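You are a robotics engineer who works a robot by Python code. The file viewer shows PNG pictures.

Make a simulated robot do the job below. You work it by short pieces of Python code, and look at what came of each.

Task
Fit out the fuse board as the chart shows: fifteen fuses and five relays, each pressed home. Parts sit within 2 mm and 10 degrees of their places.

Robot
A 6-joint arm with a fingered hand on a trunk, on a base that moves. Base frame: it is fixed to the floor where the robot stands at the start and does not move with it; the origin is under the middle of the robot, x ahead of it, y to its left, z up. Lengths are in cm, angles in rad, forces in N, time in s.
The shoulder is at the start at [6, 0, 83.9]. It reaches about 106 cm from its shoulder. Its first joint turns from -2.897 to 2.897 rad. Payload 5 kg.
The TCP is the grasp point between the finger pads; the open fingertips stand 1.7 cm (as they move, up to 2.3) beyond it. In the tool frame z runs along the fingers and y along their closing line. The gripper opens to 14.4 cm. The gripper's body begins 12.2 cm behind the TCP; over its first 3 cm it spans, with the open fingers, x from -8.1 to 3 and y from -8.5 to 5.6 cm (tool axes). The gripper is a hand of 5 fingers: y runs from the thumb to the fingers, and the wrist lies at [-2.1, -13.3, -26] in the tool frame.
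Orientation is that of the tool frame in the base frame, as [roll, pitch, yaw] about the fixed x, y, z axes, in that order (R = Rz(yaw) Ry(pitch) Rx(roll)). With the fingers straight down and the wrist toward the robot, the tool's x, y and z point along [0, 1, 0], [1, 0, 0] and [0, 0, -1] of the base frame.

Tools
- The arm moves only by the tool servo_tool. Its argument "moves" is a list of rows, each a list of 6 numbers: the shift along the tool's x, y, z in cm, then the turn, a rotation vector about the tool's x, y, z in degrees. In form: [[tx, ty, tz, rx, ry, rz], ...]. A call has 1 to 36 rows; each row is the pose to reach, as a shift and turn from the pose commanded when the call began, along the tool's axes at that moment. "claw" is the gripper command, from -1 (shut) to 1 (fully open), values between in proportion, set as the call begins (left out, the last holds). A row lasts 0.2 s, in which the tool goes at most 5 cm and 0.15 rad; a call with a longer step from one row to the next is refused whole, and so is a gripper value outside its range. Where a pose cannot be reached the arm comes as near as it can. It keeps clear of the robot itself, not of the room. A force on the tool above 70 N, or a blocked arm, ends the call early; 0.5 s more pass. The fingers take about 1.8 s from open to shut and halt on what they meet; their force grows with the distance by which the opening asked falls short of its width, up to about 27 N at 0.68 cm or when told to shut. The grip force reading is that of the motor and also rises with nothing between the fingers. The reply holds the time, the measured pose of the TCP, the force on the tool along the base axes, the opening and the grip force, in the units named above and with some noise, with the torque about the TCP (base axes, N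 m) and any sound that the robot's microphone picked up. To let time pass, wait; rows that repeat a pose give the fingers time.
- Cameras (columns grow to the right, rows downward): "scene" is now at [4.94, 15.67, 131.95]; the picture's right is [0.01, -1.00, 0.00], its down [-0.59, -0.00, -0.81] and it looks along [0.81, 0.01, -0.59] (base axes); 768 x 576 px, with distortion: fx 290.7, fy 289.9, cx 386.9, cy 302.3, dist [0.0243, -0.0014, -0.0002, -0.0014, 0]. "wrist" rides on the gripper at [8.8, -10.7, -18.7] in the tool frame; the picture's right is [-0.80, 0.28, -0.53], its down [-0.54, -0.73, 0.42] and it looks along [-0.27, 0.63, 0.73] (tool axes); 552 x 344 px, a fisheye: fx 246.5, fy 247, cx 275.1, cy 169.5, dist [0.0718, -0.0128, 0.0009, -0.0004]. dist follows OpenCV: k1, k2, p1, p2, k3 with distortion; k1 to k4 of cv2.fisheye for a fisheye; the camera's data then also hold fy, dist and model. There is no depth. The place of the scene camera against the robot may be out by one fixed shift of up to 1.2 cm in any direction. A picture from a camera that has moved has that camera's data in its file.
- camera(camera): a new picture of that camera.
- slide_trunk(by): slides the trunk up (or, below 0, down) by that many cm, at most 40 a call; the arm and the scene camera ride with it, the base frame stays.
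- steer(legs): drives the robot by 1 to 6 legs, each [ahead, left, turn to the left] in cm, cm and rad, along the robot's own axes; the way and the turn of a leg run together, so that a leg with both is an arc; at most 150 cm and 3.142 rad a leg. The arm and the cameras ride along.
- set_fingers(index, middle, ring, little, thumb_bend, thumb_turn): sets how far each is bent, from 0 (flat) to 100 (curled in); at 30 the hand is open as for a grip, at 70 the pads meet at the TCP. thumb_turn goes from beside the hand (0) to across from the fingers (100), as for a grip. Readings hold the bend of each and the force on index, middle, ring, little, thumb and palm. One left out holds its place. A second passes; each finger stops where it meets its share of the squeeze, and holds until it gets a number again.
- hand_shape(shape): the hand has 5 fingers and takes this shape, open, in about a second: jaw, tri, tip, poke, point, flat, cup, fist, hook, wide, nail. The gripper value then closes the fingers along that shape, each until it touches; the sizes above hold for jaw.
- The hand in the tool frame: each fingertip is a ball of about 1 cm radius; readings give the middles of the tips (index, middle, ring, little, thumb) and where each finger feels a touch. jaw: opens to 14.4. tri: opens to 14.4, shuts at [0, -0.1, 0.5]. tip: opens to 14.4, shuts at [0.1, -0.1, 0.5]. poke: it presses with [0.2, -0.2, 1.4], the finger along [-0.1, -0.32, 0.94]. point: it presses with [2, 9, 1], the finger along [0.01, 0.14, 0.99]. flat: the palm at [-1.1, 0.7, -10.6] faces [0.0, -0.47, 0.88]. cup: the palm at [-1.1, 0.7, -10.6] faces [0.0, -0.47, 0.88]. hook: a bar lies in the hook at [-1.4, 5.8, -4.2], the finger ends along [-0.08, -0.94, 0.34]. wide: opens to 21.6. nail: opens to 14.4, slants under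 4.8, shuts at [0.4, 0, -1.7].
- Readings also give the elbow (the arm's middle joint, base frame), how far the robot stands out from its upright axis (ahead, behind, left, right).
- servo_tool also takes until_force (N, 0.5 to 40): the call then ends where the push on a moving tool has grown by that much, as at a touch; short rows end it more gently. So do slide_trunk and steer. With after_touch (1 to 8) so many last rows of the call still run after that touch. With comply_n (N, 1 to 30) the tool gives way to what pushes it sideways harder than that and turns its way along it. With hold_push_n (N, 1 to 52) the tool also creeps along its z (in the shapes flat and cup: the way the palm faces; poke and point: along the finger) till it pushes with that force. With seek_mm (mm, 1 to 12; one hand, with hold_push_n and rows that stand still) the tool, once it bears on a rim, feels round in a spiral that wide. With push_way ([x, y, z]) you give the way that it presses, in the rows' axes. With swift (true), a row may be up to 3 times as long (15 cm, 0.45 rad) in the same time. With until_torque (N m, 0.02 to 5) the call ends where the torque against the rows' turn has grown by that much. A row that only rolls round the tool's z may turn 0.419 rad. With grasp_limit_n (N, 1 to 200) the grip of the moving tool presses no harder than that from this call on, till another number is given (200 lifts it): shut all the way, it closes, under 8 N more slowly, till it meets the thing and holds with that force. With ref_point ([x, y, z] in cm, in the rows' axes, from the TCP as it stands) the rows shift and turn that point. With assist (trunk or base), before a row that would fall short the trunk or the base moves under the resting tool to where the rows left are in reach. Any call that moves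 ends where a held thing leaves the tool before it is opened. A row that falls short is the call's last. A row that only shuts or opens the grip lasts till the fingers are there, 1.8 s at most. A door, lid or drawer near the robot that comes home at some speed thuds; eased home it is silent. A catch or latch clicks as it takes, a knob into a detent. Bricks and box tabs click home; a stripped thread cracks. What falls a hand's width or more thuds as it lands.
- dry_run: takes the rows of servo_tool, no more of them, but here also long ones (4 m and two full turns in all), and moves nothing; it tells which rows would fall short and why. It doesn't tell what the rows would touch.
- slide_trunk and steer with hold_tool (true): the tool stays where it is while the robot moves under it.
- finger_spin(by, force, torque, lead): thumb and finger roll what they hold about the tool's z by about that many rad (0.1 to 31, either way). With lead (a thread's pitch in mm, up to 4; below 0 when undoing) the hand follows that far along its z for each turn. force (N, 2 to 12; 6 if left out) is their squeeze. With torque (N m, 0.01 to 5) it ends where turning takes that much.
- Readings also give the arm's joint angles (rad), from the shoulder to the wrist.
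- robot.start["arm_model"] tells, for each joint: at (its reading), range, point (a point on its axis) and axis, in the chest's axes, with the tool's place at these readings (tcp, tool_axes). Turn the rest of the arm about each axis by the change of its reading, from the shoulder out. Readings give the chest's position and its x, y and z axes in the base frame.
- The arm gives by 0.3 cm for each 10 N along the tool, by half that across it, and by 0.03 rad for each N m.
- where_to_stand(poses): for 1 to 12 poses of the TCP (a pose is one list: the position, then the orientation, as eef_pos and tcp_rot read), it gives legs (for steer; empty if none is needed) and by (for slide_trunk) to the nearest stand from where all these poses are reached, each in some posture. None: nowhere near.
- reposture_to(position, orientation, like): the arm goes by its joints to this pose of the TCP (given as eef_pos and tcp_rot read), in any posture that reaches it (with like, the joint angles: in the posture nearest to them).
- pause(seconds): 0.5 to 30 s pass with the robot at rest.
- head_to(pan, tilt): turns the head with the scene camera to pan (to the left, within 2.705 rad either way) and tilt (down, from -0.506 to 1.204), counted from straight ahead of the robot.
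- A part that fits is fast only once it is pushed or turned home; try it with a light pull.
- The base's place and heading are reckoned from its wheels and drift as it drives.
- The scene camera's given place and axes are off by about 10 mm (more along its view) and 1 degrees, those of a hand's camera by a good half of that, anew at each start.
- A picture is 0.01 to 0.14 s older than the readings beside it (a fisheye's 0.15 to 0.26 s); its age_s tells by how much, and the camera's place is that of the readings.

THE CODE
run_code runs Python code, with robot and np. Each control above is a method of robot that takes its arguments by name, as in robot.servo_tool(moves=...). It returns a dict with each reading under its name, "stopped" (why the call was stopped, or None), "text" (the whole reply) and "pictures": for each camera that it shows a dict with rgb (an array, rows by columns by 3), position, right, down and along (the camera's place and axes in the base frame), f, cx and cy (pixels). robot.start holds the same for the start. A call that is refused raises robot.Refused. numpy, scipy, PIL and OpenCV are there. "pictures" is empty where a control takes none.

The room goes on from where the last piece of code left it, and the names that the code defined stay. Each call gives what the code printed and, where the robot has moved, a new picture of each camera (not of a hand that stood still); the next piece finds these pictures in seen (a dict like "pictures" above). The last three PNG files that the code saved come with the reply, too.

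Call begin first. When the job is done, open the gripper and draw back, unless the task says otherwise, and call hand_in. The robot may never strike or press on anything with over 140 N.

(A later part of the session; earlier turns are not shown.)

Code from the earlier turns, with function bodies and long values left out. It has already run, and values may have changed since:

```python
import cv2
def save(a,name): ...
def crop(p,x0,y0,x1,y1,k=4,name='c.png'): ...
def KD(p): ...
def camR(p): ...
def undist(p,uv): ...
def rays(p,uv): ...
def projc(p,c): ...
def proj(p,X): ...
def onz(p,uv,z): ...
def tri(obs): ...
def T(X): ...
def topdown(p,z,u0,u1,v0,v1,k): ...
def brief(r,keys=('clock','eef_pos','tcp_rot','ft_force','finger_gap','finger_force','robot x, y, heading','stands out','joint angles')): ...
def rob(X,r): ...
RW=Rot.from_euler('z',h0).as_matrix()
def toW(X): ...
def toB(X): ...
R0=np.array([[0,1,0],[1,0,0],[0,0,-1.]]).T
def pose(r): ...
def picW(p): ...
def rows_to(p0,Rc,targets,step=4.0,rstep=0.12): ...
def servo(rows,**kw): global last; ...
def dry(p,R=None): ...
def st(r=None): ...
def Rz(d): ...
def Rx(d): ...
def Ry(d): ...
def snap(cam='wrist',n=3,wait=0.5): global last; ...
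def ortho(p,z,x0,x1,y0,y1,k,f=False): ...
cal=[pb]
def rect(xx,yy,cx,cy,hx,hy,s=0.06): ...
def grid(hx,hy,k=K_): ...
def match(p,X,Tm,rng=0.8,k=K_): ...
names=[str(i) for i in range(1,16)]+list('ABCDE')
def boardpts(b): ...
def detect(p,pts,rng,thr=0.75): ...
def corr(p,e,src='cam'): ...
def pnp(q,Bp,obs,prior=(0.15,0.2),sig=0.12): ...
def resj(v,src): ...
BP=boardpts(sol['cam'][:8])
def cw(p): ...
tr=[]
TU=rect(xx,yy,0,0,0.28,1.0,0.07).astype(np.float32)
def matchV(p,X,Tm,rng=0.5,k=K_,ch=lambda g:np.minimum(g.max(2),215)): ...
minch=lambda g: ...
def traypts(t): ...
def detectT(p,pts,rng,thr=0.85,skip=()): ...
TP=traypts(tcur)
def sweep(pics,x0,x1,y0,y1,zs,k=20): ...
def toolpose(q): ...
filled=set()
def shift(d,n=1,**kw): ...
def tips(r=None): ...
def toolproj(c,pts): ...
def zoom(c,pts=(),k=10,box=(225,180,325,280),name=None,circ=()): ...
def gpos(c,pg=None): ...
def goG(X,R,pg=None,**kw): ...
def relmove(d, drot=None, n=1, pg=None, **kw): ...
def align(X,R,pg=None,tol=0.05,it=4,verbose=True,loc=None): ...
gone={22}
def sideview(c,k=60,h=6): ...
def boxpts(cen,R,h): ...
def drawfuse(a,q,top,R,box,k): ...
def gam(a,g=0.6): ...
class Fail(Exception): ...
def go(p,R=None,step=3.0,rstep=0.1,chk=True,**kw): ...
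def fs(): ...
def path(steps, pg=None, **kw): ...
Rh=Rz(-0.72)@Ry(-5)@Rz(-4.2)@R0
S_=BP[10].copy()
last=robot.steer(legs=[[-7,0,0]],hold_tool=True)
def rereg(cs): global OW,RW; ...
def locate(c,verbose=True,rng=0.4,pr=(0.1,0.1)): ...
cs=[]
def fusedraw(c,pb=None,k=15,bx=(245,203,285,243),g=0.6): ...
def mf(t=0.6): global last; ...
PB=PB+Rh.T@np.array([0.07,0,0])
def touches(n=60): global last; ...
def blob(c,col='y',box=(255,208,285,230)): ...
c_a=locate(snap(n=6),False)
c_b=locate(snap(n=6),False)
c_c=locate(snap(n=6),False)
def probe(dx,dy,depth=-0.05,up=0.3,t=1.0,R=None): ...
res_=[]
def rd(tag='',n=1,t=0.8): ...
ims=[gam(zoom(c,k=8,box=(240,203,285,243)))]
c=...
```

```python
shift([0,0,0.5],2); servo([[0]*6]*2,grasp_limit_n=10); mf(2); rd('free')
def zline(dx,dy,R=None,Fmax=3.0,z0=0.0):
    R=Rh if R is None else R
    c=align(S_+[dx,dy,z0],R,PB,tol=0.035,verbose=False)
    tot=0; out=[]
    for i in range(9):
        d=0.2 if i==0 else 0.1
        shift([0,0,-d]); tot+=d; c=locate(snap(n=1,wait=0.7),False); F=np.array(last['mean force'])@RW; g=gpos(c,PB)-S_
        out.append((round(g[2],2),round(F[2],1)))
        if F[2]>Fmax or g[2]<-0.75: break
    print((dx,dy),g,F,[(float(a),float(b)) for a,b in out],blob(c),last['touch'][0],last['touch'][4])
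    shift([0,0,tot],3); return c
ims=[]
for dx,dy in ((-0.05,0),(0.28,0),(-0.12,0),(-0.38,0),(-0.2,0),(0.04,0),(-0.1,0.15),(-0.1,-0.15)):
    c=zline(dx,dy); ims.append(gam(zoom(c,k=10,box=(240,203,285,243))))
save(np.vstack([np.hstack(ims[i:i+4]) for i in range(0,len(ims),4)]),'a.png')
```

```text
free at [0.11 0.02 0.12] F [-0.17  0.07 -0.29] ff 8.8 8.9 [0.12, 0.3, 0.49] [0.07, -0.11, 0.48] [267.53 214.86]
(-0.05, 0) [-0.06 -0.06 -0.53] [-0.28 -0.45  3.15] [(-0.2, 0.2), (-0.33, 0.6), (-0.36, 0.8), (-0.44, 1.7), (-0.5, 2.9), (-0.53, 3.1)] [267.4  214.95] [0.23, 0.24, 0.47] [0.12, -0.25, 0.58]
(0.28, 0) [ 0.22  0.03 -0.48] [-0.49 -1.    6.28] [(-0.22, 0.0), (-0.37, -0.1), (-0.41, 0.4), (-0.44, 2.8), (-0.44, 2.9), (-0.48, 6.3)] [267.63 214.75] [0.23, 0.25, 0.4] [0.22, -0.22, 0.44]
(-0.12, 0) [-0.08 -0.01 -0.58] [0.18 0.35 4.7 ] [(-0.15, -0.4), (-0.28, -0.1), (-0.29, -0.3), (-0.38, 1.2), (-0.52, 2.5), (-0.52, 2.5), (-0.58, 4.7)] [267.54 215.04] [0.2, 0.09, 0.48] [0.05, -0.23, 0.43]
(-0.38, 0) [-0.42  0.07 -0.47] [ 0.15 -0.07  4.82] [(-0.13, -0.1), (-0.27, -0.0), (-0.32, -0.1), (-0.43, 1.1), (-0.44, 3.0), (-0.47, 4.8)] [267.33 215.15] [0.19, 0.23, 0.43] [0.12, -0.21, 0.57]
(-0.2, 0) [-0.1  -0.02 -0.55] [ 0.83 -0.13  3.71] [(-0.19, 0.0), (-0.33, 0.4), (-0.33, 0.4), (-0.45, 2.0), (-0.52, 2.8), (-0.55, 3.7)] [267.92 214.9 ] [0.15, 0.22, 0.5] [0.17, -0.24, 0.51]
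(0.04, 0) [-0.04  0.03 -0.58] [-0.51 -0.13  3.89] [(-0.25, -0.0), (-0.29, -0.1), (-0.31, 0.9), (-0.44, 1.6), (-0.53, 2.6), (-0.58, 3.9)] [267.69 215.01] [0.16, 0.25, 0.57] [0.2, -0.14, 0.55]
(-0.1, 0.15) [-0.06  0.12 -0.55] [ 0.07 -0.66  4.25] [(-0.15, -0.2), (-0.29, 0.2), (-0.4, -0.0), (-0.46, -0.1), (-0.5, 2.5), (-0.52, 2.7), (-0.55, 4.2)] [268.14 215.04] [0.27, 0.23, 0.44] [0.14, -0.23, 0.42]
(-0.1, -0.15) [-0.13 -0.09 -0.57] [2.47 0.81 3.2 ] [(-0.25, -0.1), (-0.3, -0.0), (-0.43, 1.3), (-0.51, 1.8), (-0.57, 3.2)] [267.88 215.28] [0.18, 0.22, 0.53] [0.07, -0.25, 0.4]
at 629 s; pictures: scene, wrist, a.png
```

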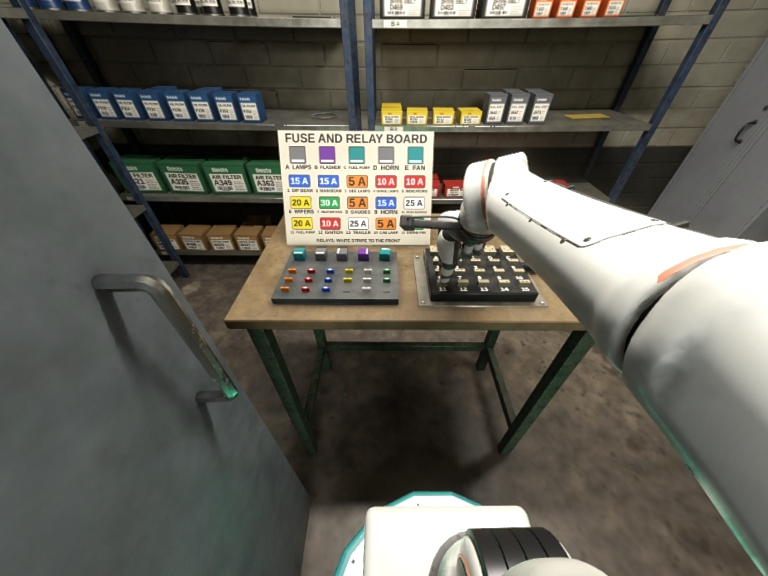

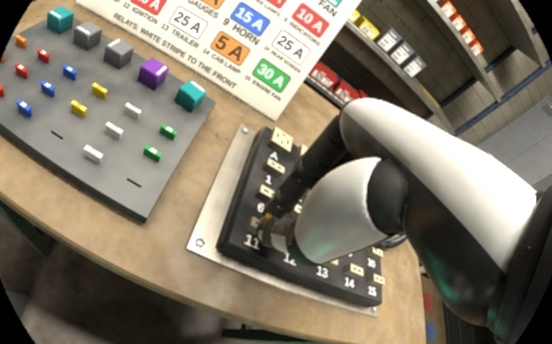

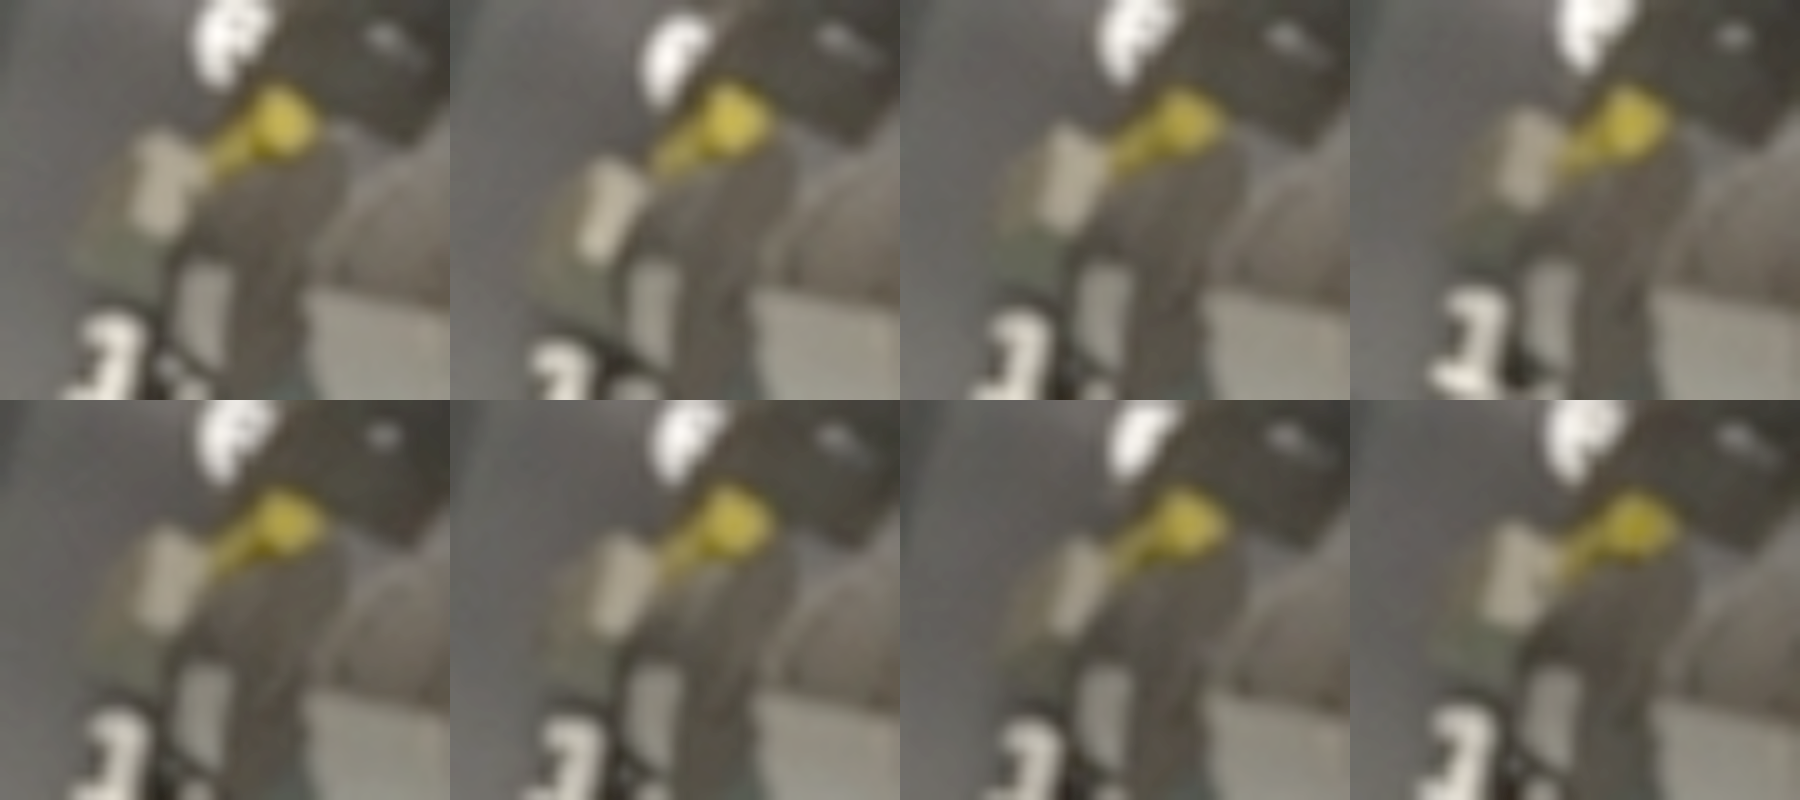

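```python
c=align(S_+[-0.05,0.0,0.0],Rh,PB,tol=0.035,verbose=False)
shift([0,0,-0.6],4,grasp_limit_n=14); rd('in')
for i in range(8):
    shift([0,0,-0.12]); c=rd('down')
    if last['mean force'][2]>11: break
c_a=locate(snap(n=4),False); print(last['text'])
for i in range(8):
    shift([0,0,0.12]); c=rd('up')
    if last['mean force'][2]<-0.8 or (gpos(c,PB)-S_)[2]>-0.55: break
save(np.hstack([gam(zoom(x,k=16,box=(240,203,285,243))) for x in(c_a,c)]),'a.png')
```

```text
in at [-0.04 -0.01 -0.5 ] F [-0.69 -0.19  2.15] ff 13.9 14.1 [0.12, 0.11, 0.49] [0.02, -0.28, 0.5] [267.06 215.94]
down at [-0.07 -0.02 -0.57] F [ 0.74 -0.42  3.11] ff 14.4 13.5 [0.21, 0.1, 0.49] [0.11, -0.23, 0.45] [267.14 215.77]
down at [-0.05  0.   -0.62] F [ 0.22 -0.85  4.41] ff 14.2 14.2 [0.19, 0.06, 0.48] [0.02, -0.27, 0.48] [267.47 215.38]
down at [-0.   -0.01 -0.69] F [-1.86 -0.57  5.61] ff 13.9 15.5 [0.24, 0.11, 0.54] [0.08, -0.31, 0.49] [267.41 215.76]
down at [-0.02 -0.   -0.74] F [-1.68 -1.15  6.55] ff 14.1 15.5 [0.23, 0.13, 0.5] [0.13, -0.2, 0.48] [267.5 215.7]
down at [-0.02 -0.02 -0.79] F [-1.58 -1.58  7.7 ] ff 14.3 15.9 [0.22, 0.12, 0.53] [0.1, -0.27, 0.45] [267.42 215.71]
down at [-0.   -0.   -0.85] F [-1.8  -1.19  9.2 ] ff 14.4 16.5 [0.13, 0.1, 0.53] [0.1, -0.31, 0.52] [267.76 215.46]
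down at [ 0.    0.01 -0.89] F [-2.13 -1.38 11.57] ff 14.7 17.5 [0.22, 0.11, 0.52] [0.07, -0.32, 0.54] [267.61 215.47]
clock: 641.7
eef_pos: [82.97, 24.08, 91.73]
tcp_rot: [3.045, 0.0, -2.847]
ft_force: [2.4, -1.9, 11.2]
mean force: [2.05, -1.24, 11.01]
wrist_torque: [0.0, 0.0, 0.0]
finger_gap: 0.0
finger_force: 14.0
shape: tip
bend: [70.0, 100.0, 100.0, 100.0, 70.0, 100.0]
finger forces: [14.7, 0.0, 0.0, 0.0, 17.4, 0.0]
fingertips: [[0.29, 0.72, 0.52], [-1.15, -0.29, -8.31], [-3.48, -0.62, -9.3], [-5.27, -0.73, -9.99], [0.09, -0.97, 0.42]]
touch: [[0.15, 0.08, 0.47], -, -, -, [0.09, -0.3, 0.51]]
joint angles: [-0.016, -0.288, 0.0, 2.07, -0.304, 0.724, -0.017]
elbow: [105.54, -28.06, 120.98]
trunk travel left (down, up): [-27.0, 32.0]
robot x, y, heading: [105.55, -27.78, 1.949]
stands out: [61.4, 31.9, 31.9, 31.9]
chest position: [105.12, -27.81, 86.17]
chest axes: [[-0.3717, 0.9283, 0.0002], [-0.9283, -0.3717, -0.0003], [-0.0002, -0.0003, 1.0]]
head pan, tilt: [0.002, 0.75]
up at [-0.  -0.  -0.9] F [-2.11 -1.42 10.14] ff 13.6 16.5 [0.21, 0.1, 0.5] [0.06, -0.3, 0.52] [267.12 215.43]
up at [-0.05  0.   -0.88] F [ 0.3  -1.06  6.53] ff 13.9 13.7 [0.21, 0.2, 0.49] [0.07, -0.3, 0.5] [267.14 215.34]
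up at [-0.04  0.01 -0.88] F [-0.31 -0.81  5.26] ff 13.4 13.8 [0.25, 0.23, 0.51] [0.08, -0.25, 0.52] [266.97 215.44]
up at [-0.04  0.01 -0.85] F [-0.53 -1.23  1.83] ff 12.7 13.5 [0.21, 0.23, 0.47] [0.14, -0.25, 0.52] [267.01 215.43]
up at [-0.04  0.01 -0.85] F [-0.63 -1.4   1.97] ff 12.8 13.4 [0.17, 0.14, 0.51] [0.05, -0.28, 0.49] [266.98 215.43]
up at [-0.07  0.01 -0.81] F [ 1.08 -1.21 -2.73] ff 12.3 11.5 [0.18, 0.21, 0.45] [0.04, -0.21, 0.39] [266.88 215.58]
at 649 s; pictures: scene, wrist, a.png
```

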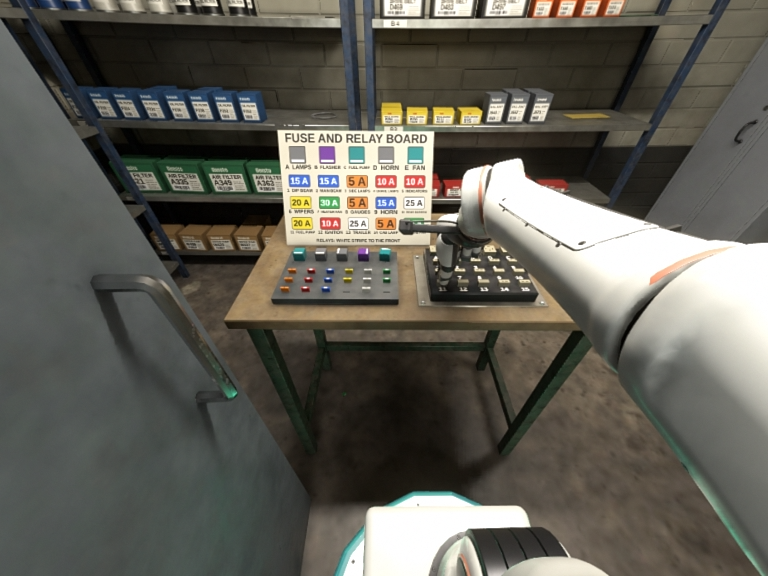

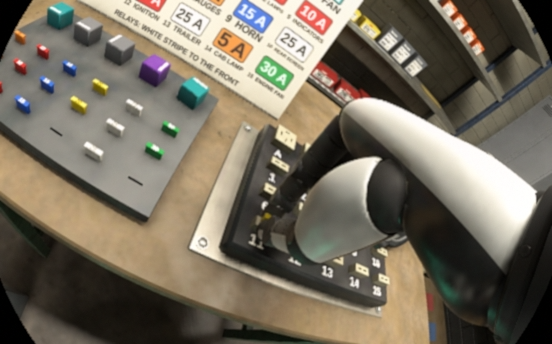

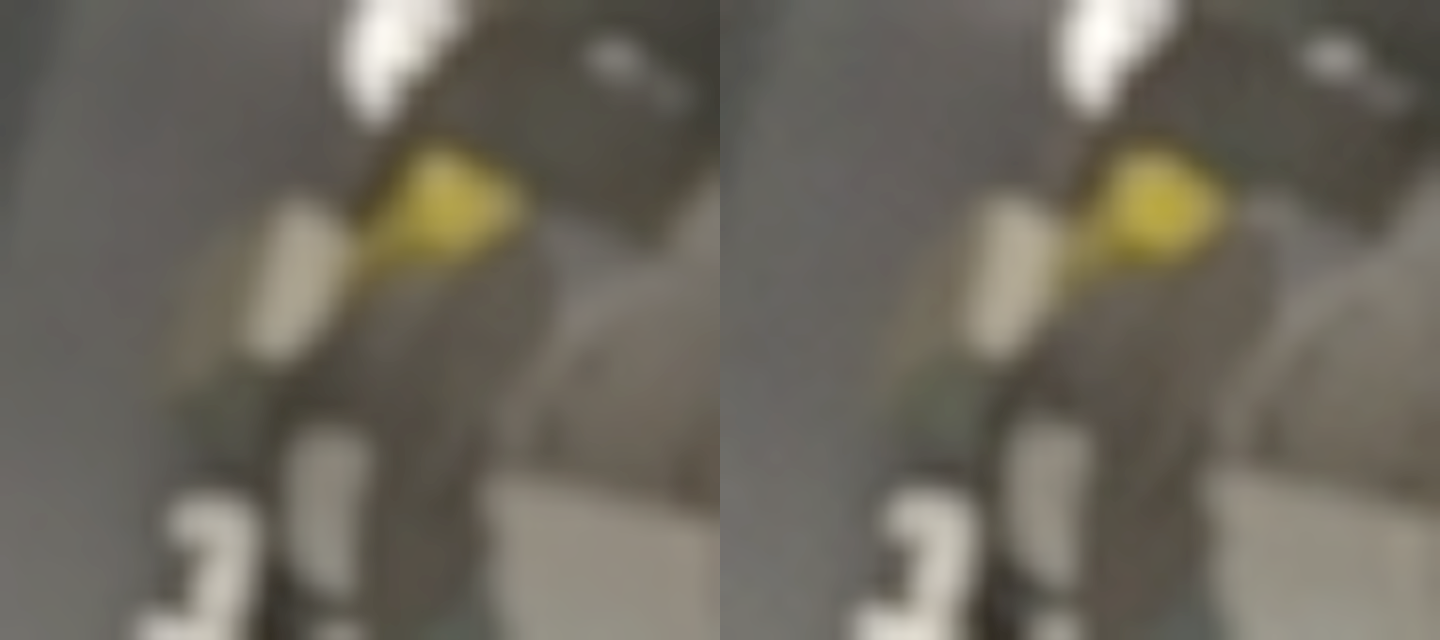

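```python
shift([-0.03,-0.04,-0.7],4,grasp_limit_n=20); rd('in')
keys=set(last.keys())
for i in range(12):
    r=shift([0,0,-0.15]); 
    if set(r.keys())-keys: print({k:r[k] for k in set(r.keys())-keys})
    c=rd('down')
    if set(last.keys())-keys: print({k:last[k] for k in set(last.keys())-keys})
    if last['mean force'][2]>23: break
print(r['text'])
```

```text
in at [-0.01 -0.1  -0.92] F [-1.5  -1.11  7.7 ] ff 21.3 22.7 [0.7, 0.22, 0.55] [0.25, -0.34, 0.48] [265.45 214.13]
{"joints allow a turn about the tool's z of": [2.618, 0.0]}
down at [-0.02 -0.02 -0.93] F [-0.93 -1.94  9.51] ff 23.2 22.7 [0.18, 0.22, 0.59] [0.11, -0.26, 0.48] [266.2  214.63]
{"joints allow a turn about the tool's z of": [2.618, 0.0]}
down at [ 0.02  0.07 -0.95] F [-0.83  2.93 11.01] ff 23.5 22.5 [0.28, 0.16, 0.65] [0.28, -0.26, 0.47] [267.17 214.91]
{"joints allow a turn about the tool's z of": [2.793, 0.0]}
down at [ 0.02  0.06 -0.97] F [-1.4   3.01 14.15] ff 24.4 23.7 [0.16, 0.25, 0.68] [0.22, -0.3, 0.46] [267.07 214.64]
{"joints allow a turn about the tool's z of": [2.793, 0.0]}
down at [ 0.03  0.09 -0.98] F [-1.12  1.98 15.9 ] ff 25.8 25.4 [0.16, 0.24, 0.66] [0.23, -0.29, 0.55] [267.43 214.84]
{"joints allow a turn about the tool's z of": [2.793, 0.0]}
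down at [ 0.03  0.15 -0.99] F [-1.28  5.01 17.59] ff 26.5 27.0 [0.18, 0.17, 0.59] [0.12, -0.37, 0.64] [268.2  214.95]
{"joints allow a turn about the tool's z of": [2.793, 0.0]}
down at [ 0.04  0.18 -1.01] F [-1.47  4.51 19.31] ff 26.8 27.6 [0.19, 0.25, 0.65] [-0.05, -0.38, 0.61] [268.38 214.95]
{"joints allow a turn about the tool's z of": [2.793, 0.0]}
down at [ 0.05  0.18 -1.03] F [-1.97  3.97 22.88] ff 27.7 29.1 [0.09, 0.19, 0.71] [-0.07, -0.52, 0.62] [268.48 214.97]
{"joints allow a turn about the tool's z of": [3.84, 0.0]}
down at [ 0.05  0.17 -1.03] F [-2.35  3.92 24.47] ff 28.1 29.9 [0.26, 0.17, 0.7] [0.0, -0.45, 0.54] [268.62 214.87]
clock: 659.5
eef_pos: [82.76, 24.14, 91.57]
tcp_rot: [3.035, -0.006, -2.847]
ft_force: [-2.4, -4.2, 25.0]
wrist_torque: [-0.05, 0.08, -0.02]
finger_gap: 0.0
finger_force: 20.0
shape: tip
bend: [70.0, 100.0, 100.0, 100.0, 71.0, 100.0]
finger forces: [28.1, 0.1, 0.1, 0.0, 30.5, 0.0]
fingertips: [[0.24, 0.56, 0.64], [-1.15, -0.29, -8.31], [-3.48, -0.62, -9.3], [-5.27, -0.73, -9.99], [-0.01, -0.8, 0.31]]
touch: [[0.23, 0.28, 0.68], -, -, -, [0.01, -0.45, 0.59]]
joint angles: [-0.017, -0.293, 0.0, 2.082, -0.297, 0.703, -0.007]
elbow: [105.46, -28.32, 121.31]
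joints allow a turn about the tool's z of: [3.84, 0.0]
trunk travel left (down, up): [-27.0, 32.0]
robot x, y, heading: [105.55, -27.78, 1.949]
stands out: [61.2, 31.9, 31.9, 31.9]
chest position: [105.18, -27.79, 86.04]
chest axes: [[-0.3718, 0.9283, 0.0009], [-0.9283, -0.3718, -0.0007], [-0.0003, -0.0011, 1.0]]
head pan, tilt: [0.002, 0.75]
at 660 s; pictures: scene, wrist
```

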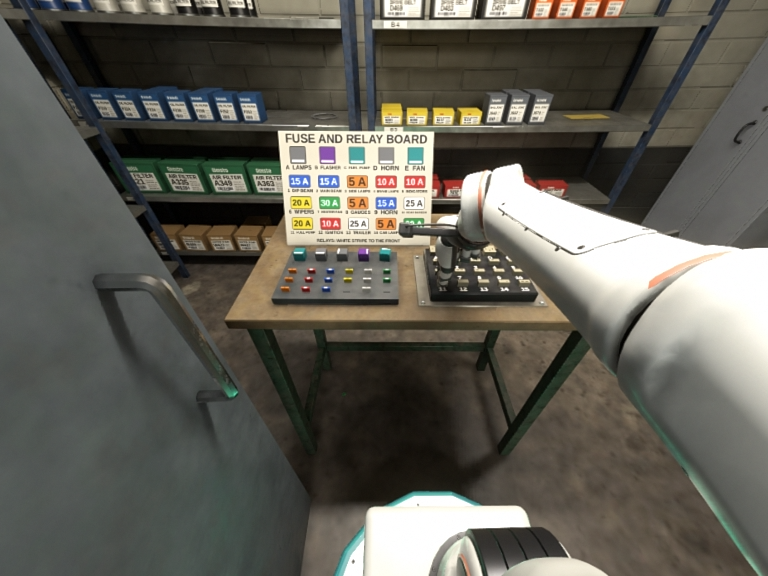

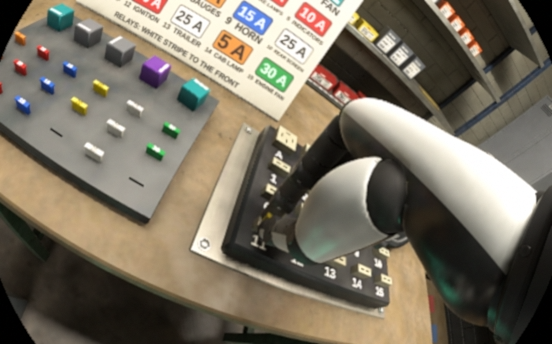

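```python
shift([0,0,1.15],4,grasp_limit_n=8); rd('unload')
servo([[0]*6]*3,claw=-0.85); fs()
shift([0,0,3],4); filled.add(10)
goG([52,-7,96],Rh); ca=locate(snap(n=3))
goG([58,-12,95],Rh); cb=locate(snap(n=3))
goG([52,0,96],Rh); cc=locate(snap(n=3))
def topfit(cs,X,Tm=TU,ch=None,rng=0.5):
    X=np.array(X,float)
    for it in range(2):
        obs=[]
        for c in cs:
            uv,s=matchV(c['q'],X,Tm,rng,**({} if ch is None else {'ch':ch}))
            if uv is not None and s>0.6: obs.append((c['q'],uv))
        if len(obs)<2: return None
        X,rs=tri(obs)
    return X,rs
ych=lambda g:np.minimum(g[...,0],g[...,1])-g[...,2]
X,rs=topfit([ca,cb,cc],S_+[0,0,1.3],ch=ych); print(X-S_,rs)
def around(c,X,k=16,h=18):
    u=proj(c['q'],X)[0].round().astype(int); u=np.clip(u,h,[552-h,344-h]); return zoom(c,k=k,box=(u[0]-h,u[1]-h,u[0]+h,u[1]+h))
save(np.hstack([around(c,S_+[0,0,0.6]) for c in(ca,cb,cc)]),'a.png')
```

```text
unload at [ 0.02  0.11 -0.94] F [-0.31  3.51  6.31] ff 10.9 9.9 [0.21, 0.23, 0.69] [0.02, -0.33, 0.57] [267.99 215.37]
    t 665.1 G [49.59  1.62 91.09] F [-0.24  0.51  0.44] gap 1.2 gf 0.1 ff 0.0 0.1 touch None None tips [0.18, 1.63, 0.61] [0.01, -1.69, 0.44]  []
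  vis [51.74 -7.07 96.62] [ 0.17 -4.98 -4.95] vis-read [-0.07 -0.05 -0.09] n (8, 12) res 0.67
  vis [ 57.83 -12.16  95.38] [ 0.03 -5.15 -4.96] vis-read [-0.01  0.1  -0.03] n (1, 15) res 0.42
  vis [51.8  -0.05 96.45] [ 0.42 -5.13 -5.03] vis-read [-0.  0. -0.] n (12, 8) res 0.67
[ 0.09 -0.11  0.84] [array([1.1, 1.5]), array([-1. , -3.1]), array([-0.2,  0.9])]
at 672 s; pictures: scene, wrist, a.png
```

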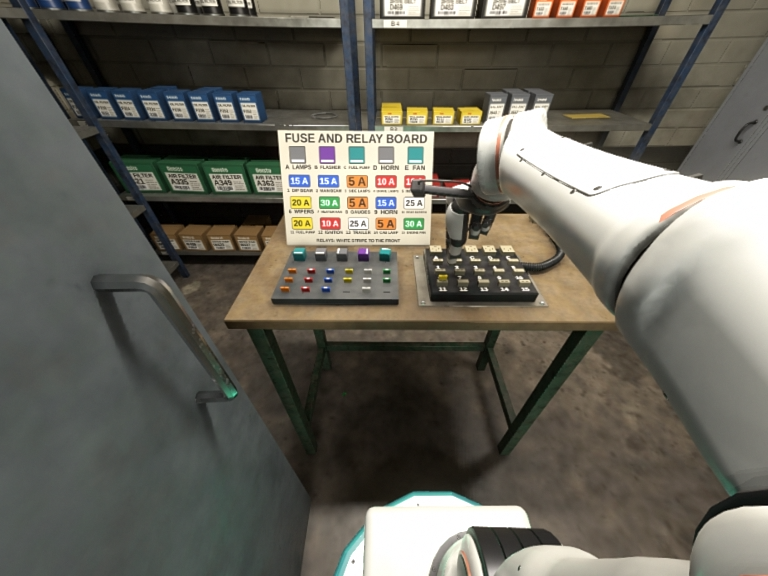

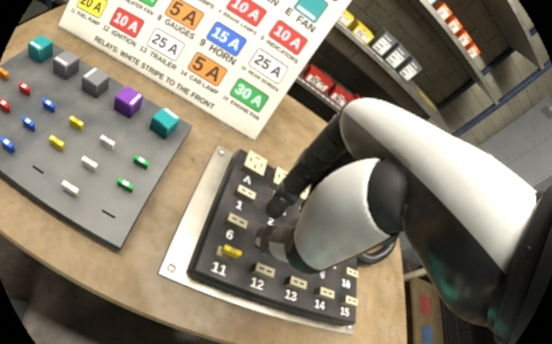

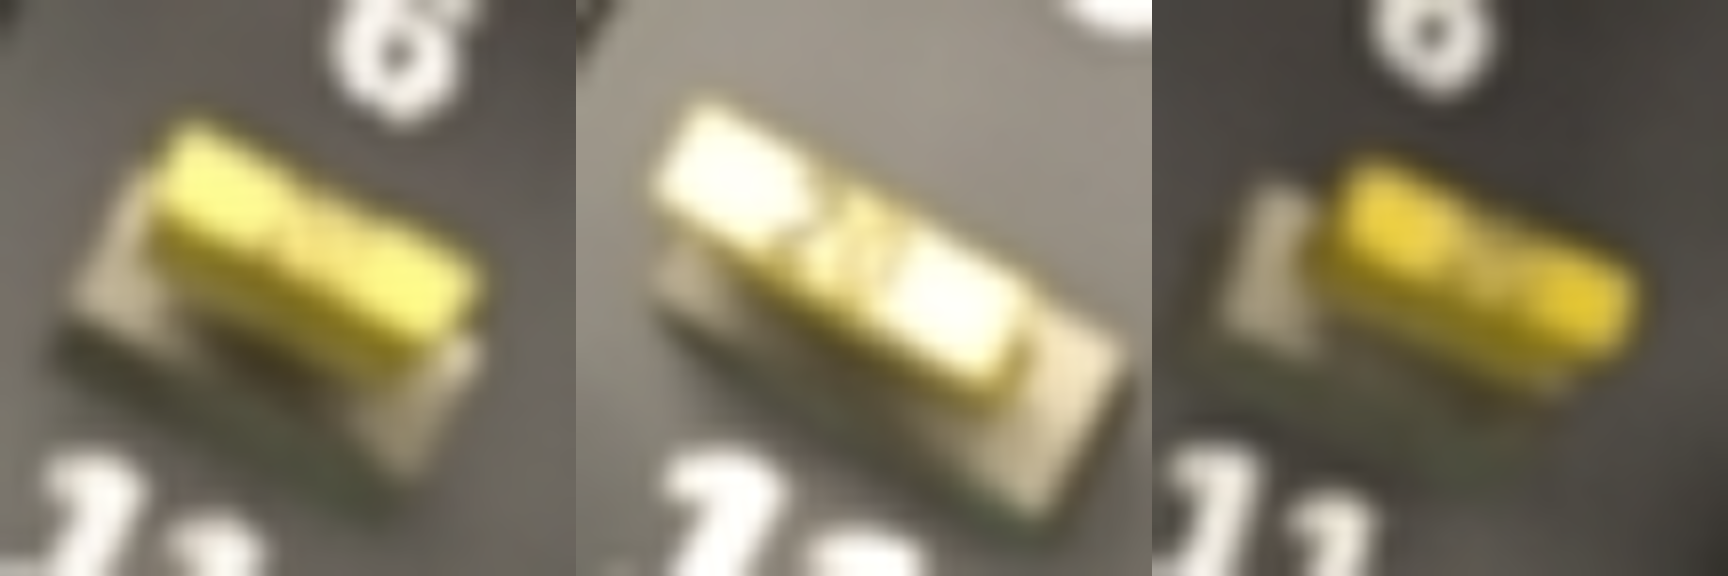

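```python
def topz(cs,S,Tm=TU,ch=None,z0=1.3,rng=0.35):
    # height of a part's top over socket S from views, x,y free
    r_=topfit(cs,S+[0,0,z0],Tm,ch,rng)
    return None if r_ is None else (r_[0]-S,np.abs(r_[1]).max())
print(topz([ca,cb,cc],S_,ch=lambda g:g.max(2)))
goG([52,0,99],R0); last=robot.hand_shape(shape='poke'); print(last['text'])
c=snap(); save(gam(zoom(c,k=5,box=(200,130,360,290))),'a.png')
```

```text
(array([-0.01,  0.08,  1.5 ]), np.float64(0.3))
clock: 674.4
eef_pos: [83.42, 27.08, 99.58]
tcp_rot: [-3.141, 0.0, -2.762]
ft_force: [-0.3, -0.3, 0.5]
wrist_torque: [-0.03, -0.01, 0.02]
finger_gap: 0.01
finger_force: 0.0
shape: poke
bend: [71.0, 90.0, 92.0, 93.0, 100.0, 97.0]
finger forces: [0.1, 0.0, 0.1, 0.1, 0.1, 0.0]
fingertips: [[0.31, 0.34, 0.54], [-1.26, -0.52, -5.97], [-3.6, -1.04, -7.24], [-5.57, -1.3, -8.02], [1.36, -0.08, -5.54]]
joint angles: [0.056, -0.147, 0.0, 1.717, -0.251, 1.084, -0.361]
elbow: [103.13, -23.53, 121.61]
trunk travel left (down, up): [-27.0, 32.0]
robot x, y, heading: [105.55, -27.78, 1.949]
stands out: [65.4, 31.9, 31.9, 31.9]
chest position: [105.24, -27.79, 86.16]
chest axes: [[-0.3717, 0.9283, -0.0005], [-0.9283, -0.3717, -0.0004], [-0.0005, 0.0004, 1.0]]
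head pan, tilt: [0.002, 0.75]
at 675 s; pictures: scene, wrist, a.png
```

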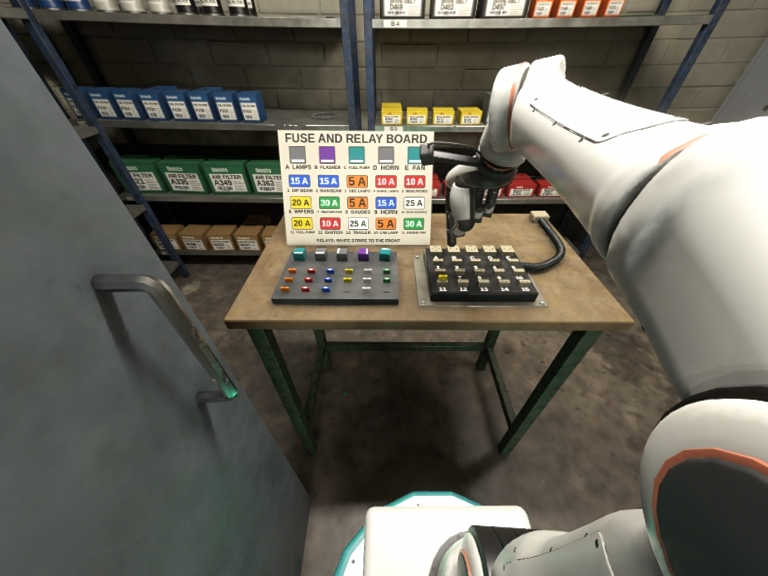

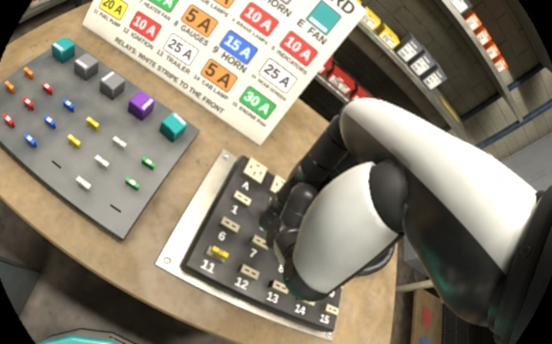

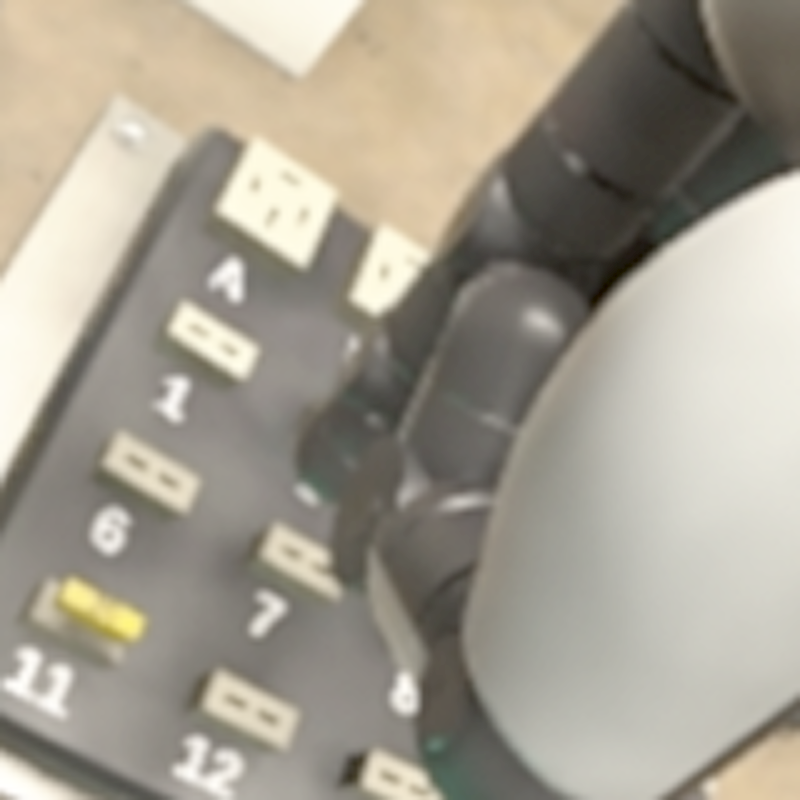

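```python
Rp=Rz(-0.72)@Ry(-10)@R0; PP=np.array([0.31,0.34,0.54])
goG(S_+[0,0,4.5],Rp,PP); goG(S_+[0,0,2.9],Rp,PP); c=align(S_+[0,0,2.9],Rp,PP,tol=0.05); st()
known=set(last.keys())|{'touch','mean force',"joints allow a turn about the tool's z of"}
def extra(r):
    e={k:r[k] for k in set(r.keys())-known}
    if e: print('   EXTRA',e)
for i in range(20):
    r=shift([0,0,-0.15]); extra(r); c=locate(snap(n=1,wait=0.5),False); extra(last); F=np.array(last['mean force'])@RW
    print(gpos(c,PP)-S_-[0,0,1],F,last['finger forces'][0],last.get('touch',[None])[0],last['fingertips'][0])
    if F[2]>26: break
shift([0,0,4],5)
goG([52,-7,96],Rh); ca=locate(snap(n=3))
goG([58,-12,95],Rh); cb=locate(snap(n=3))
goG([52,-2,96],Rh); cc=locate(snap(n=3))
print(topz([ca,cb,cc],S_,ch=lambda g:g.max(2)))
save(np.hstack([around(c,S_+[0,0,0.6]) for c in(ca,cb,cc)]),'a.png')
```

```text
align err [ 0.03 -0.03 -0.08] [-0.18  0.   -0.28] (16, 2)
t 677.1 p [49.12  1.05 94.13] rot [ -0.04 -10.06  -0.48] F [-0.41 -1.02 -0.1 ] gap 0.01 gf 0.0 q [0.03, -0.358, 0.0, 2.1, -0.14, 0.67, -0.215] elbow [ -9.84   0.1  120.6 ] chest [-7.05  0.   86.15] stop None
[-0.1  -0.    1.85] [-0.17 -0.19  0.39] 0.0 None [0.35, 0.11, 0.5]
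[-0.06 -0.08  1.7 ] [-0.17  0.09  0.25] 0.1 None [0.35, 0.11, 0.5]
[-0.04 -0.02  1.56] [-0.22 -0.13  0.02] 0.0 None [0.35, 0.11, 0.5]
[-0.09 -0.04  1.42] [ 0.62 -0.02  0.57] 0.8 [0.13, 0.31, 1.36] [0.28, 0.03, 0.47]
[-0.06 -0.03  1.33] [0.14 0.18 1.48] 2.0 [0.22, 0.0, 1.27] [0.28, 0.03, 0.44]
[-0.04 -0.07  1.27] [-0.56  0.75  4.33] 4.6 [0.34, 0.09, 1.28] [0.3, 0.19, 0.53]
[-0.05 -0.08  1.2 ] [ 0.17 -0.83  4.91] 5.9 [0.25, 0.02, 1.16] [0.26, 0.02, 0.34]
[-0.05 -0.05  1.2 ] [-0.09 -0.72  6.67] 6.6 [0.32, 0.03, 1.12] [0.27, 0.05, 0.56]
   EXTRA {'heard': 'snap'}
[-0.02 -0.07  1.04] [-0.18 -1.11  7.3 ] 7.7 [0.31, 0.08, 1.18] [0.25, 0.29, 0.48]
[ 0.01 -0.1   0.91] [ 1.11 -1.2   8.99] 9.9 [0.21, -0.09, 1.06] [0.4, -0.26, 0.35]
[-0.1  -0.08  0.95] [-0.37  0.24 11.45] 11.2 [0.32, -0.01, 1.29] [0.35, 0.09, 0.54]
[-0.09 -0.06  0.93] [-0.82 -0.54 13.6 ] 13.5 [0.36, 0.01, 1.23] [0.35, 0.09, 0.54]
[-0.07 -0.04  0.91] [-0.69 -0.62 15.23] 15.0 [0.22, 0.03, 1.23] [0.35, 0.09, 0.54]
[-0.06 -0.05  0.89] [-1.23 -0.8  18.05] 18.1 [0.31, -0.01, 1.16] [0.28, 0.09, 0.43]
[-0.05 -0.08  0.84] [-0.16  0.25 19.23] 20.1 [0.25, -0.13, 1.13] [0.33, -0.03, 0.39]
[-0.07 -0.08  0.88] [-2.01  1.7  22.67] 22.5 [0.35, 0.01, 1.16] [0.22, 0.07, 0.52]
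[-0.03 -0.12  0.84] [ 0.93  1.57 23.49] 26.5 [0.19, 0.05, 1.03] [0.34, -0.04, 0.37]
[ 0.25 -0.13  0.79] [ 8.87 -2.8  24.08] 38.8 [0.12, -0.4, 1.1] [0.41, -0.54, 0.2]
[ 0.2  -0.07  0.82] [ 6.91 -1.2  28.11] 46.3 [0.06, -0.41, 1.09] [0.45, -0.51, 0.21]
  vis [51.78 -7.07 96.47] [ 0.02 -4.89 -4.85] vis-read [-0.04  0.04 -0.04] n (7, 10) res 0.66
  vis [ 57.96 -12.03  95.23] [ 0.16 -5.05 -4.74] vis-read [-0.06  0.04  0.03] n (1, 14) res 0.47
  vis [51.9  -1.84 96.79] [ 0.42 -5.35 -5.  ] vis-read [ 0.02  0.18 -0.05] n (12, 7) res 0.62
(array([0.04, 0.01, 1.11]), np.float64(0.3))
at 707 s; pictures: scene, wrist, a.png
```

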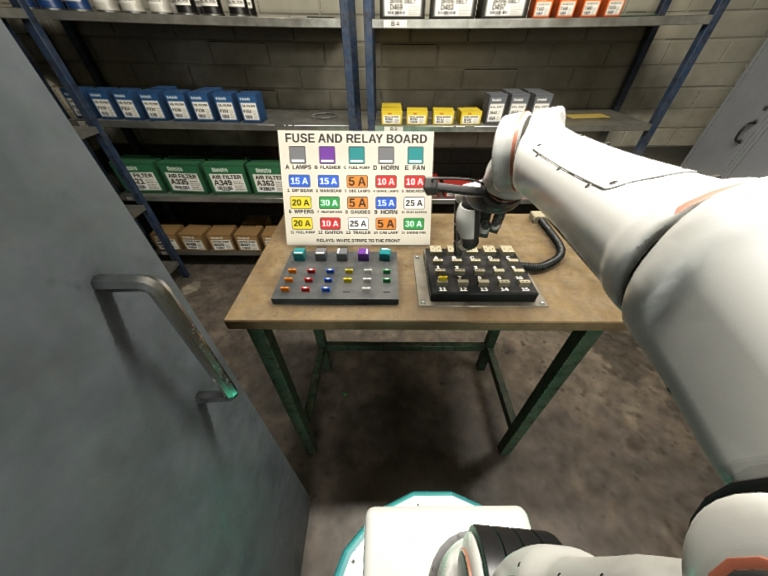

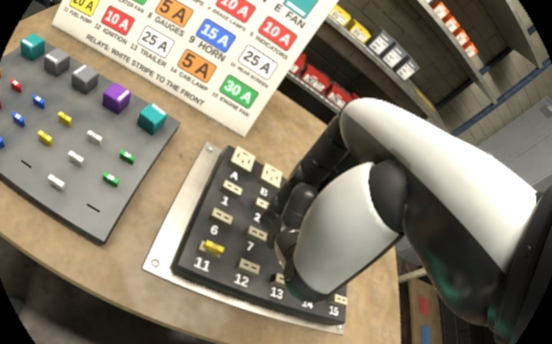

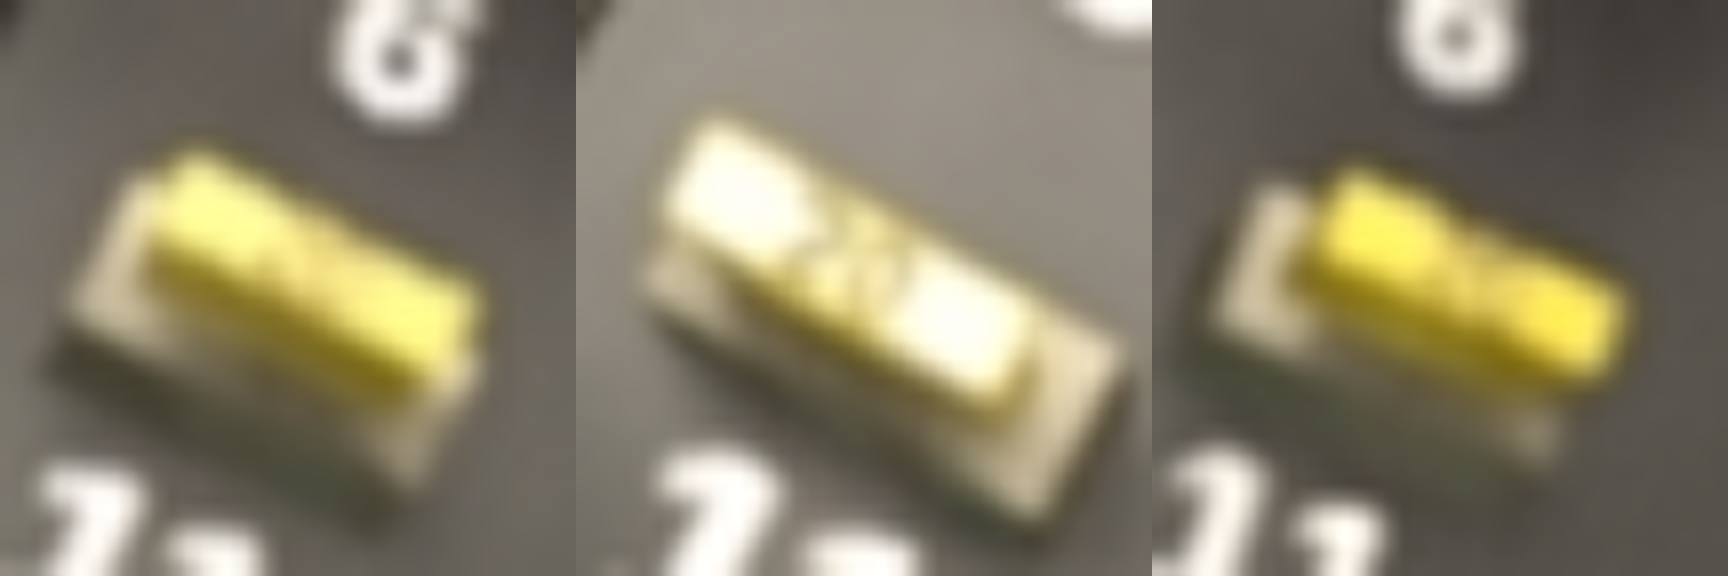

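```python
g_,f_=set(gone),set(filled); gone.clear(); filled.clear()
for c in cal+tr: locate(c,False)
gone.update(g_); filled.update(f_)
def patch(q,X,A,B,ha,hb,k):
    a=ha-(np.arange(int(round(2*ha*k)))+0.5)/k; b=hb-(np.arange(int(round(2*hb*k)))+0.5)/k
    bb,aa=np.meshgrid(b,a); Pn=X+aa[...,None]*A+bb[...,None]*B
    uv=proj(q,Pn.reshape(-1,3)).reshape(aa.shape+(2,)).astype(np.float32)
    return cv2.remap(q['f32'],uv[...,0],uv[...,1],cv2.INTER_CUBIC),uv
def handmask(uv):
    # True where the hand or the picture's edge may hide a point
    uv=np.atleast_2d(uv); poly=np.array([(338,92),(552,92),(552,270),(470,344),(440,300),(400,255),(310,290),(245,260),(250,200),(300,140)],np.int32)
    return np.array([cv2.pointPolygonTest(poly,(float(u),float(v)),False)>=0 or u<6 or v<6 or u>546 or v>338 or np.hypot(u-275,v-170)>283 for u,v in uv])
def pmatch(q,L,rng=0.3):
    X,A,B,ha,hb,k,Tm=L
    cor=proj(q,[X+A*ha*i+B*hb*j for i in(-1,1) for j in(-1,1)])
    if ((X-q['position'])@q['along'])<3 or handmask(cor).any(): return None,0
    rng=np.ceil(rng*k)/k
    g=patch(q,X,A,B,ha+rng,hb+rng,k)[0].mean(2)
    m=cv2.matchTemplate(g,Tm,cv2.TM_CCOEFF_NORMED); i,j=np.unravel_index(m.argmax(),m.shape)
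    if i in(0,m.shape[0]-1) or j in(0,m.shape[1]-1): return None,0
    di=0.5*(m[i-1,j]-m[i+1,j])/(m[i-1,j]-2*m[i,j]+m[i+1,j]); dj=0.5*(m[i,j-1]-m[i,j+1])/(m[i,j-1]-2*m[i,j]+m[i,j+1])
    return proj(q,X+A*(rng-(i+di)/k)+B*(rng-(j+dj)/k))[0],float(m[i,j])
def makeL(pics,ref,X,A,B,ha,hb,k,rng):
    X=np.array(X,float)
    for it in range(3):
        Tm=patch(ref['q'],X,A,B,ha,hb,k)[0].mean(2); L=(X,A,B,ha,hb,k,Tm); u0=proj(ref['q'],X)[0]
        if handmask(u0)[0] or Tm.std()<12: return None
        obs=[]
        for c in pics:
            uv,s=pmatch(c['q'],L,rng)
            if uv is not None and s>0.88: obs.append((c['q'],uv))
        if len(obs)<5: return None
        Y,rs=tri(obs); rs=np.abs(rs).max(1); ok=[o for o,e in zip(obs,rs) if e<max(0.35,2*np.median(rs))]
        if len(ok)<4: return None
        Y,rs=tri(ok); X=Y; rng=max(0.3,rng/2)
    ps=[patch(q,X,A,B,ha,hb,k)[0].mean(2) for q,uv in ok]; Tm=np.median([(p-p.mean())/p.std() for p in ps],0).astype(np.float32)
    return (X,A,B,ha,hb,k,Tm),len(ok),np.abs(rs).mean()
ex,ey=np.array([1.,0,0]),np.array([0,1.,0])
LM=[]
for i in range(20):
    X=BP[i]+[-1.65 if i<15 else -2.6,0,0]; X[2]=89.35
    o=makeL(cal,cal[5],X,ex,ey,0.7,1.0 if 9<=i<15 else 0.75,20,0.4)
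    if o: LM.append(o[0]); print(names[i],o[0][0]-BP[i],o[1],round(o[2],2))
# chart plane
c0=tr[9]; cb_=onz(c0['q'],[(111,105)],85.85)[0]; print(cb_)
best=[]
Bc=Rz(-0.72)@ey
for x in np.arange(69,74,0.25):
    for ang in np.arange(24,36,1.0):
        Ac=Rz(-0.72)@np.array([np.sin(np.radians(ang)),0,np.cos(np.radians(ang))]); X=np.array([x,32,85.85])+Ac*8
        ps=[patch(tr[i]['q'],X,Ac,Bc,4,6,5)[0].mean(2) for i in(1,2,3,4,5,9)]
        best.append((np.mean(np.var([(p-p.mean())/p.std() for p in ps],0)),x,ang))
print(sorted(best)[:4])
```

```text
1 [-1.67  0.02 -1.27] 18 0.04
2 [-1.68 -0.01 -1.27] 18 0.04
3 [-1.66  0.02 -1.27] 16 0.03
4 [-1.64  0.   -1.27] 14 0.05
5 [-1.67  0.01 -1.24] 10 0.06
6 [-1.66  0.05 -1.27] 17 0.05
7 [-1.64  0.   -1.26] 18 0.02
8 [-1.66 -0.01 -1.27] 18 0.02
9 [-1.65  0.02 -1.27] 15 0.03
10 [-1.65 -0.   -1.27] 11 0.02
11 [-1.66  0.03 -1.25] 15 0.03
12 [-1.66  0.02 -1.26] 16 0.03
13 [-1.65 -0.   -1.27] 16 0.02
14 [-1.65  0.01 -1.28] 11 0.03
15 [-1.65 -0.01 -1.29] 8 0.03
A [-2.63  0.03 -1.26] 18 0.06
B [-2.6  -0.01 -1.27] 18 0.03
C [-2.58  0.01 -1.26] 15 0.04
D [-2.58 -0.01 -1.27] 13 0.05
E [-2.62  0.02 -1.23] 7 0.04
[72.46 43.67 85.85]
[(np.float32(0.008487785), np.float64(71.5), np.float64(30.0)), (np.float32(0.008933797), np.float64(71.25), np.float64(31.0)), (np.float32(0.0103539005), np.float64(71.75), np.float64(28.0)), (np.float32(0.010644902), np.float64(71.5), np.float64(29.0))]
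at 707 s; pictures: none, as the robot has not moved
```

```python
Ac=Rz(-0.72)@np.array([0.5,0,np.sqrt(0.75)]); LC=[]
for s_ in(3.0,7.5,12,16.5,21):
    for y in np.arange(-26,11,4.0):
        X=np.array([71.45,32,85.85])+Ac*s_+Bc*y
        o=makeL(tr,tr[9] if y>-12 else tr[0],X,Ac,Bc,1.8,2.0,8,0.6)
        if o and o[2]<0.15: LC.append(o[0]); 
n_=np.cross(Ac,Bc); print(len(LC),np.array([(L[0]-[71.45,32,85.85])@n_ for L in LC]))
xx,yy=grid(0.45,1.1); TSl=(1-rect(xx,yy,0,0,0.07,0.76,0.06)).astype(np.float32)
for i in(3,5):
    obs=[]
    for c in cs+[ca,cc,c_a]:
        uv,s=match(c['q'],np.r_[TP[i][:2],88.0],TSl,0.3)
        if uv is not None and s>0.8: obs.append((c['q'],uv))
    X,rs=tri(obs); print(X-np.r_[TP[i][:2],0],len(obs),np.abs(rs).max())
```

```text
23 [-0.04 -0.01  0.    0.    0.03  0.03  0.06 -0.04 -0.01 -0.01 -0.    0.    0.03  0.04 -0.06 -0.02 -0.01 -0.01 -0.   -0.   -0.01 -0.01 -0.01]
[-0.03 -0.01 88.02] 4 0.0
[-0.03  0.02 87.98] 6 0.1
at 707 s; pictures: none, as the robot has not moved
```

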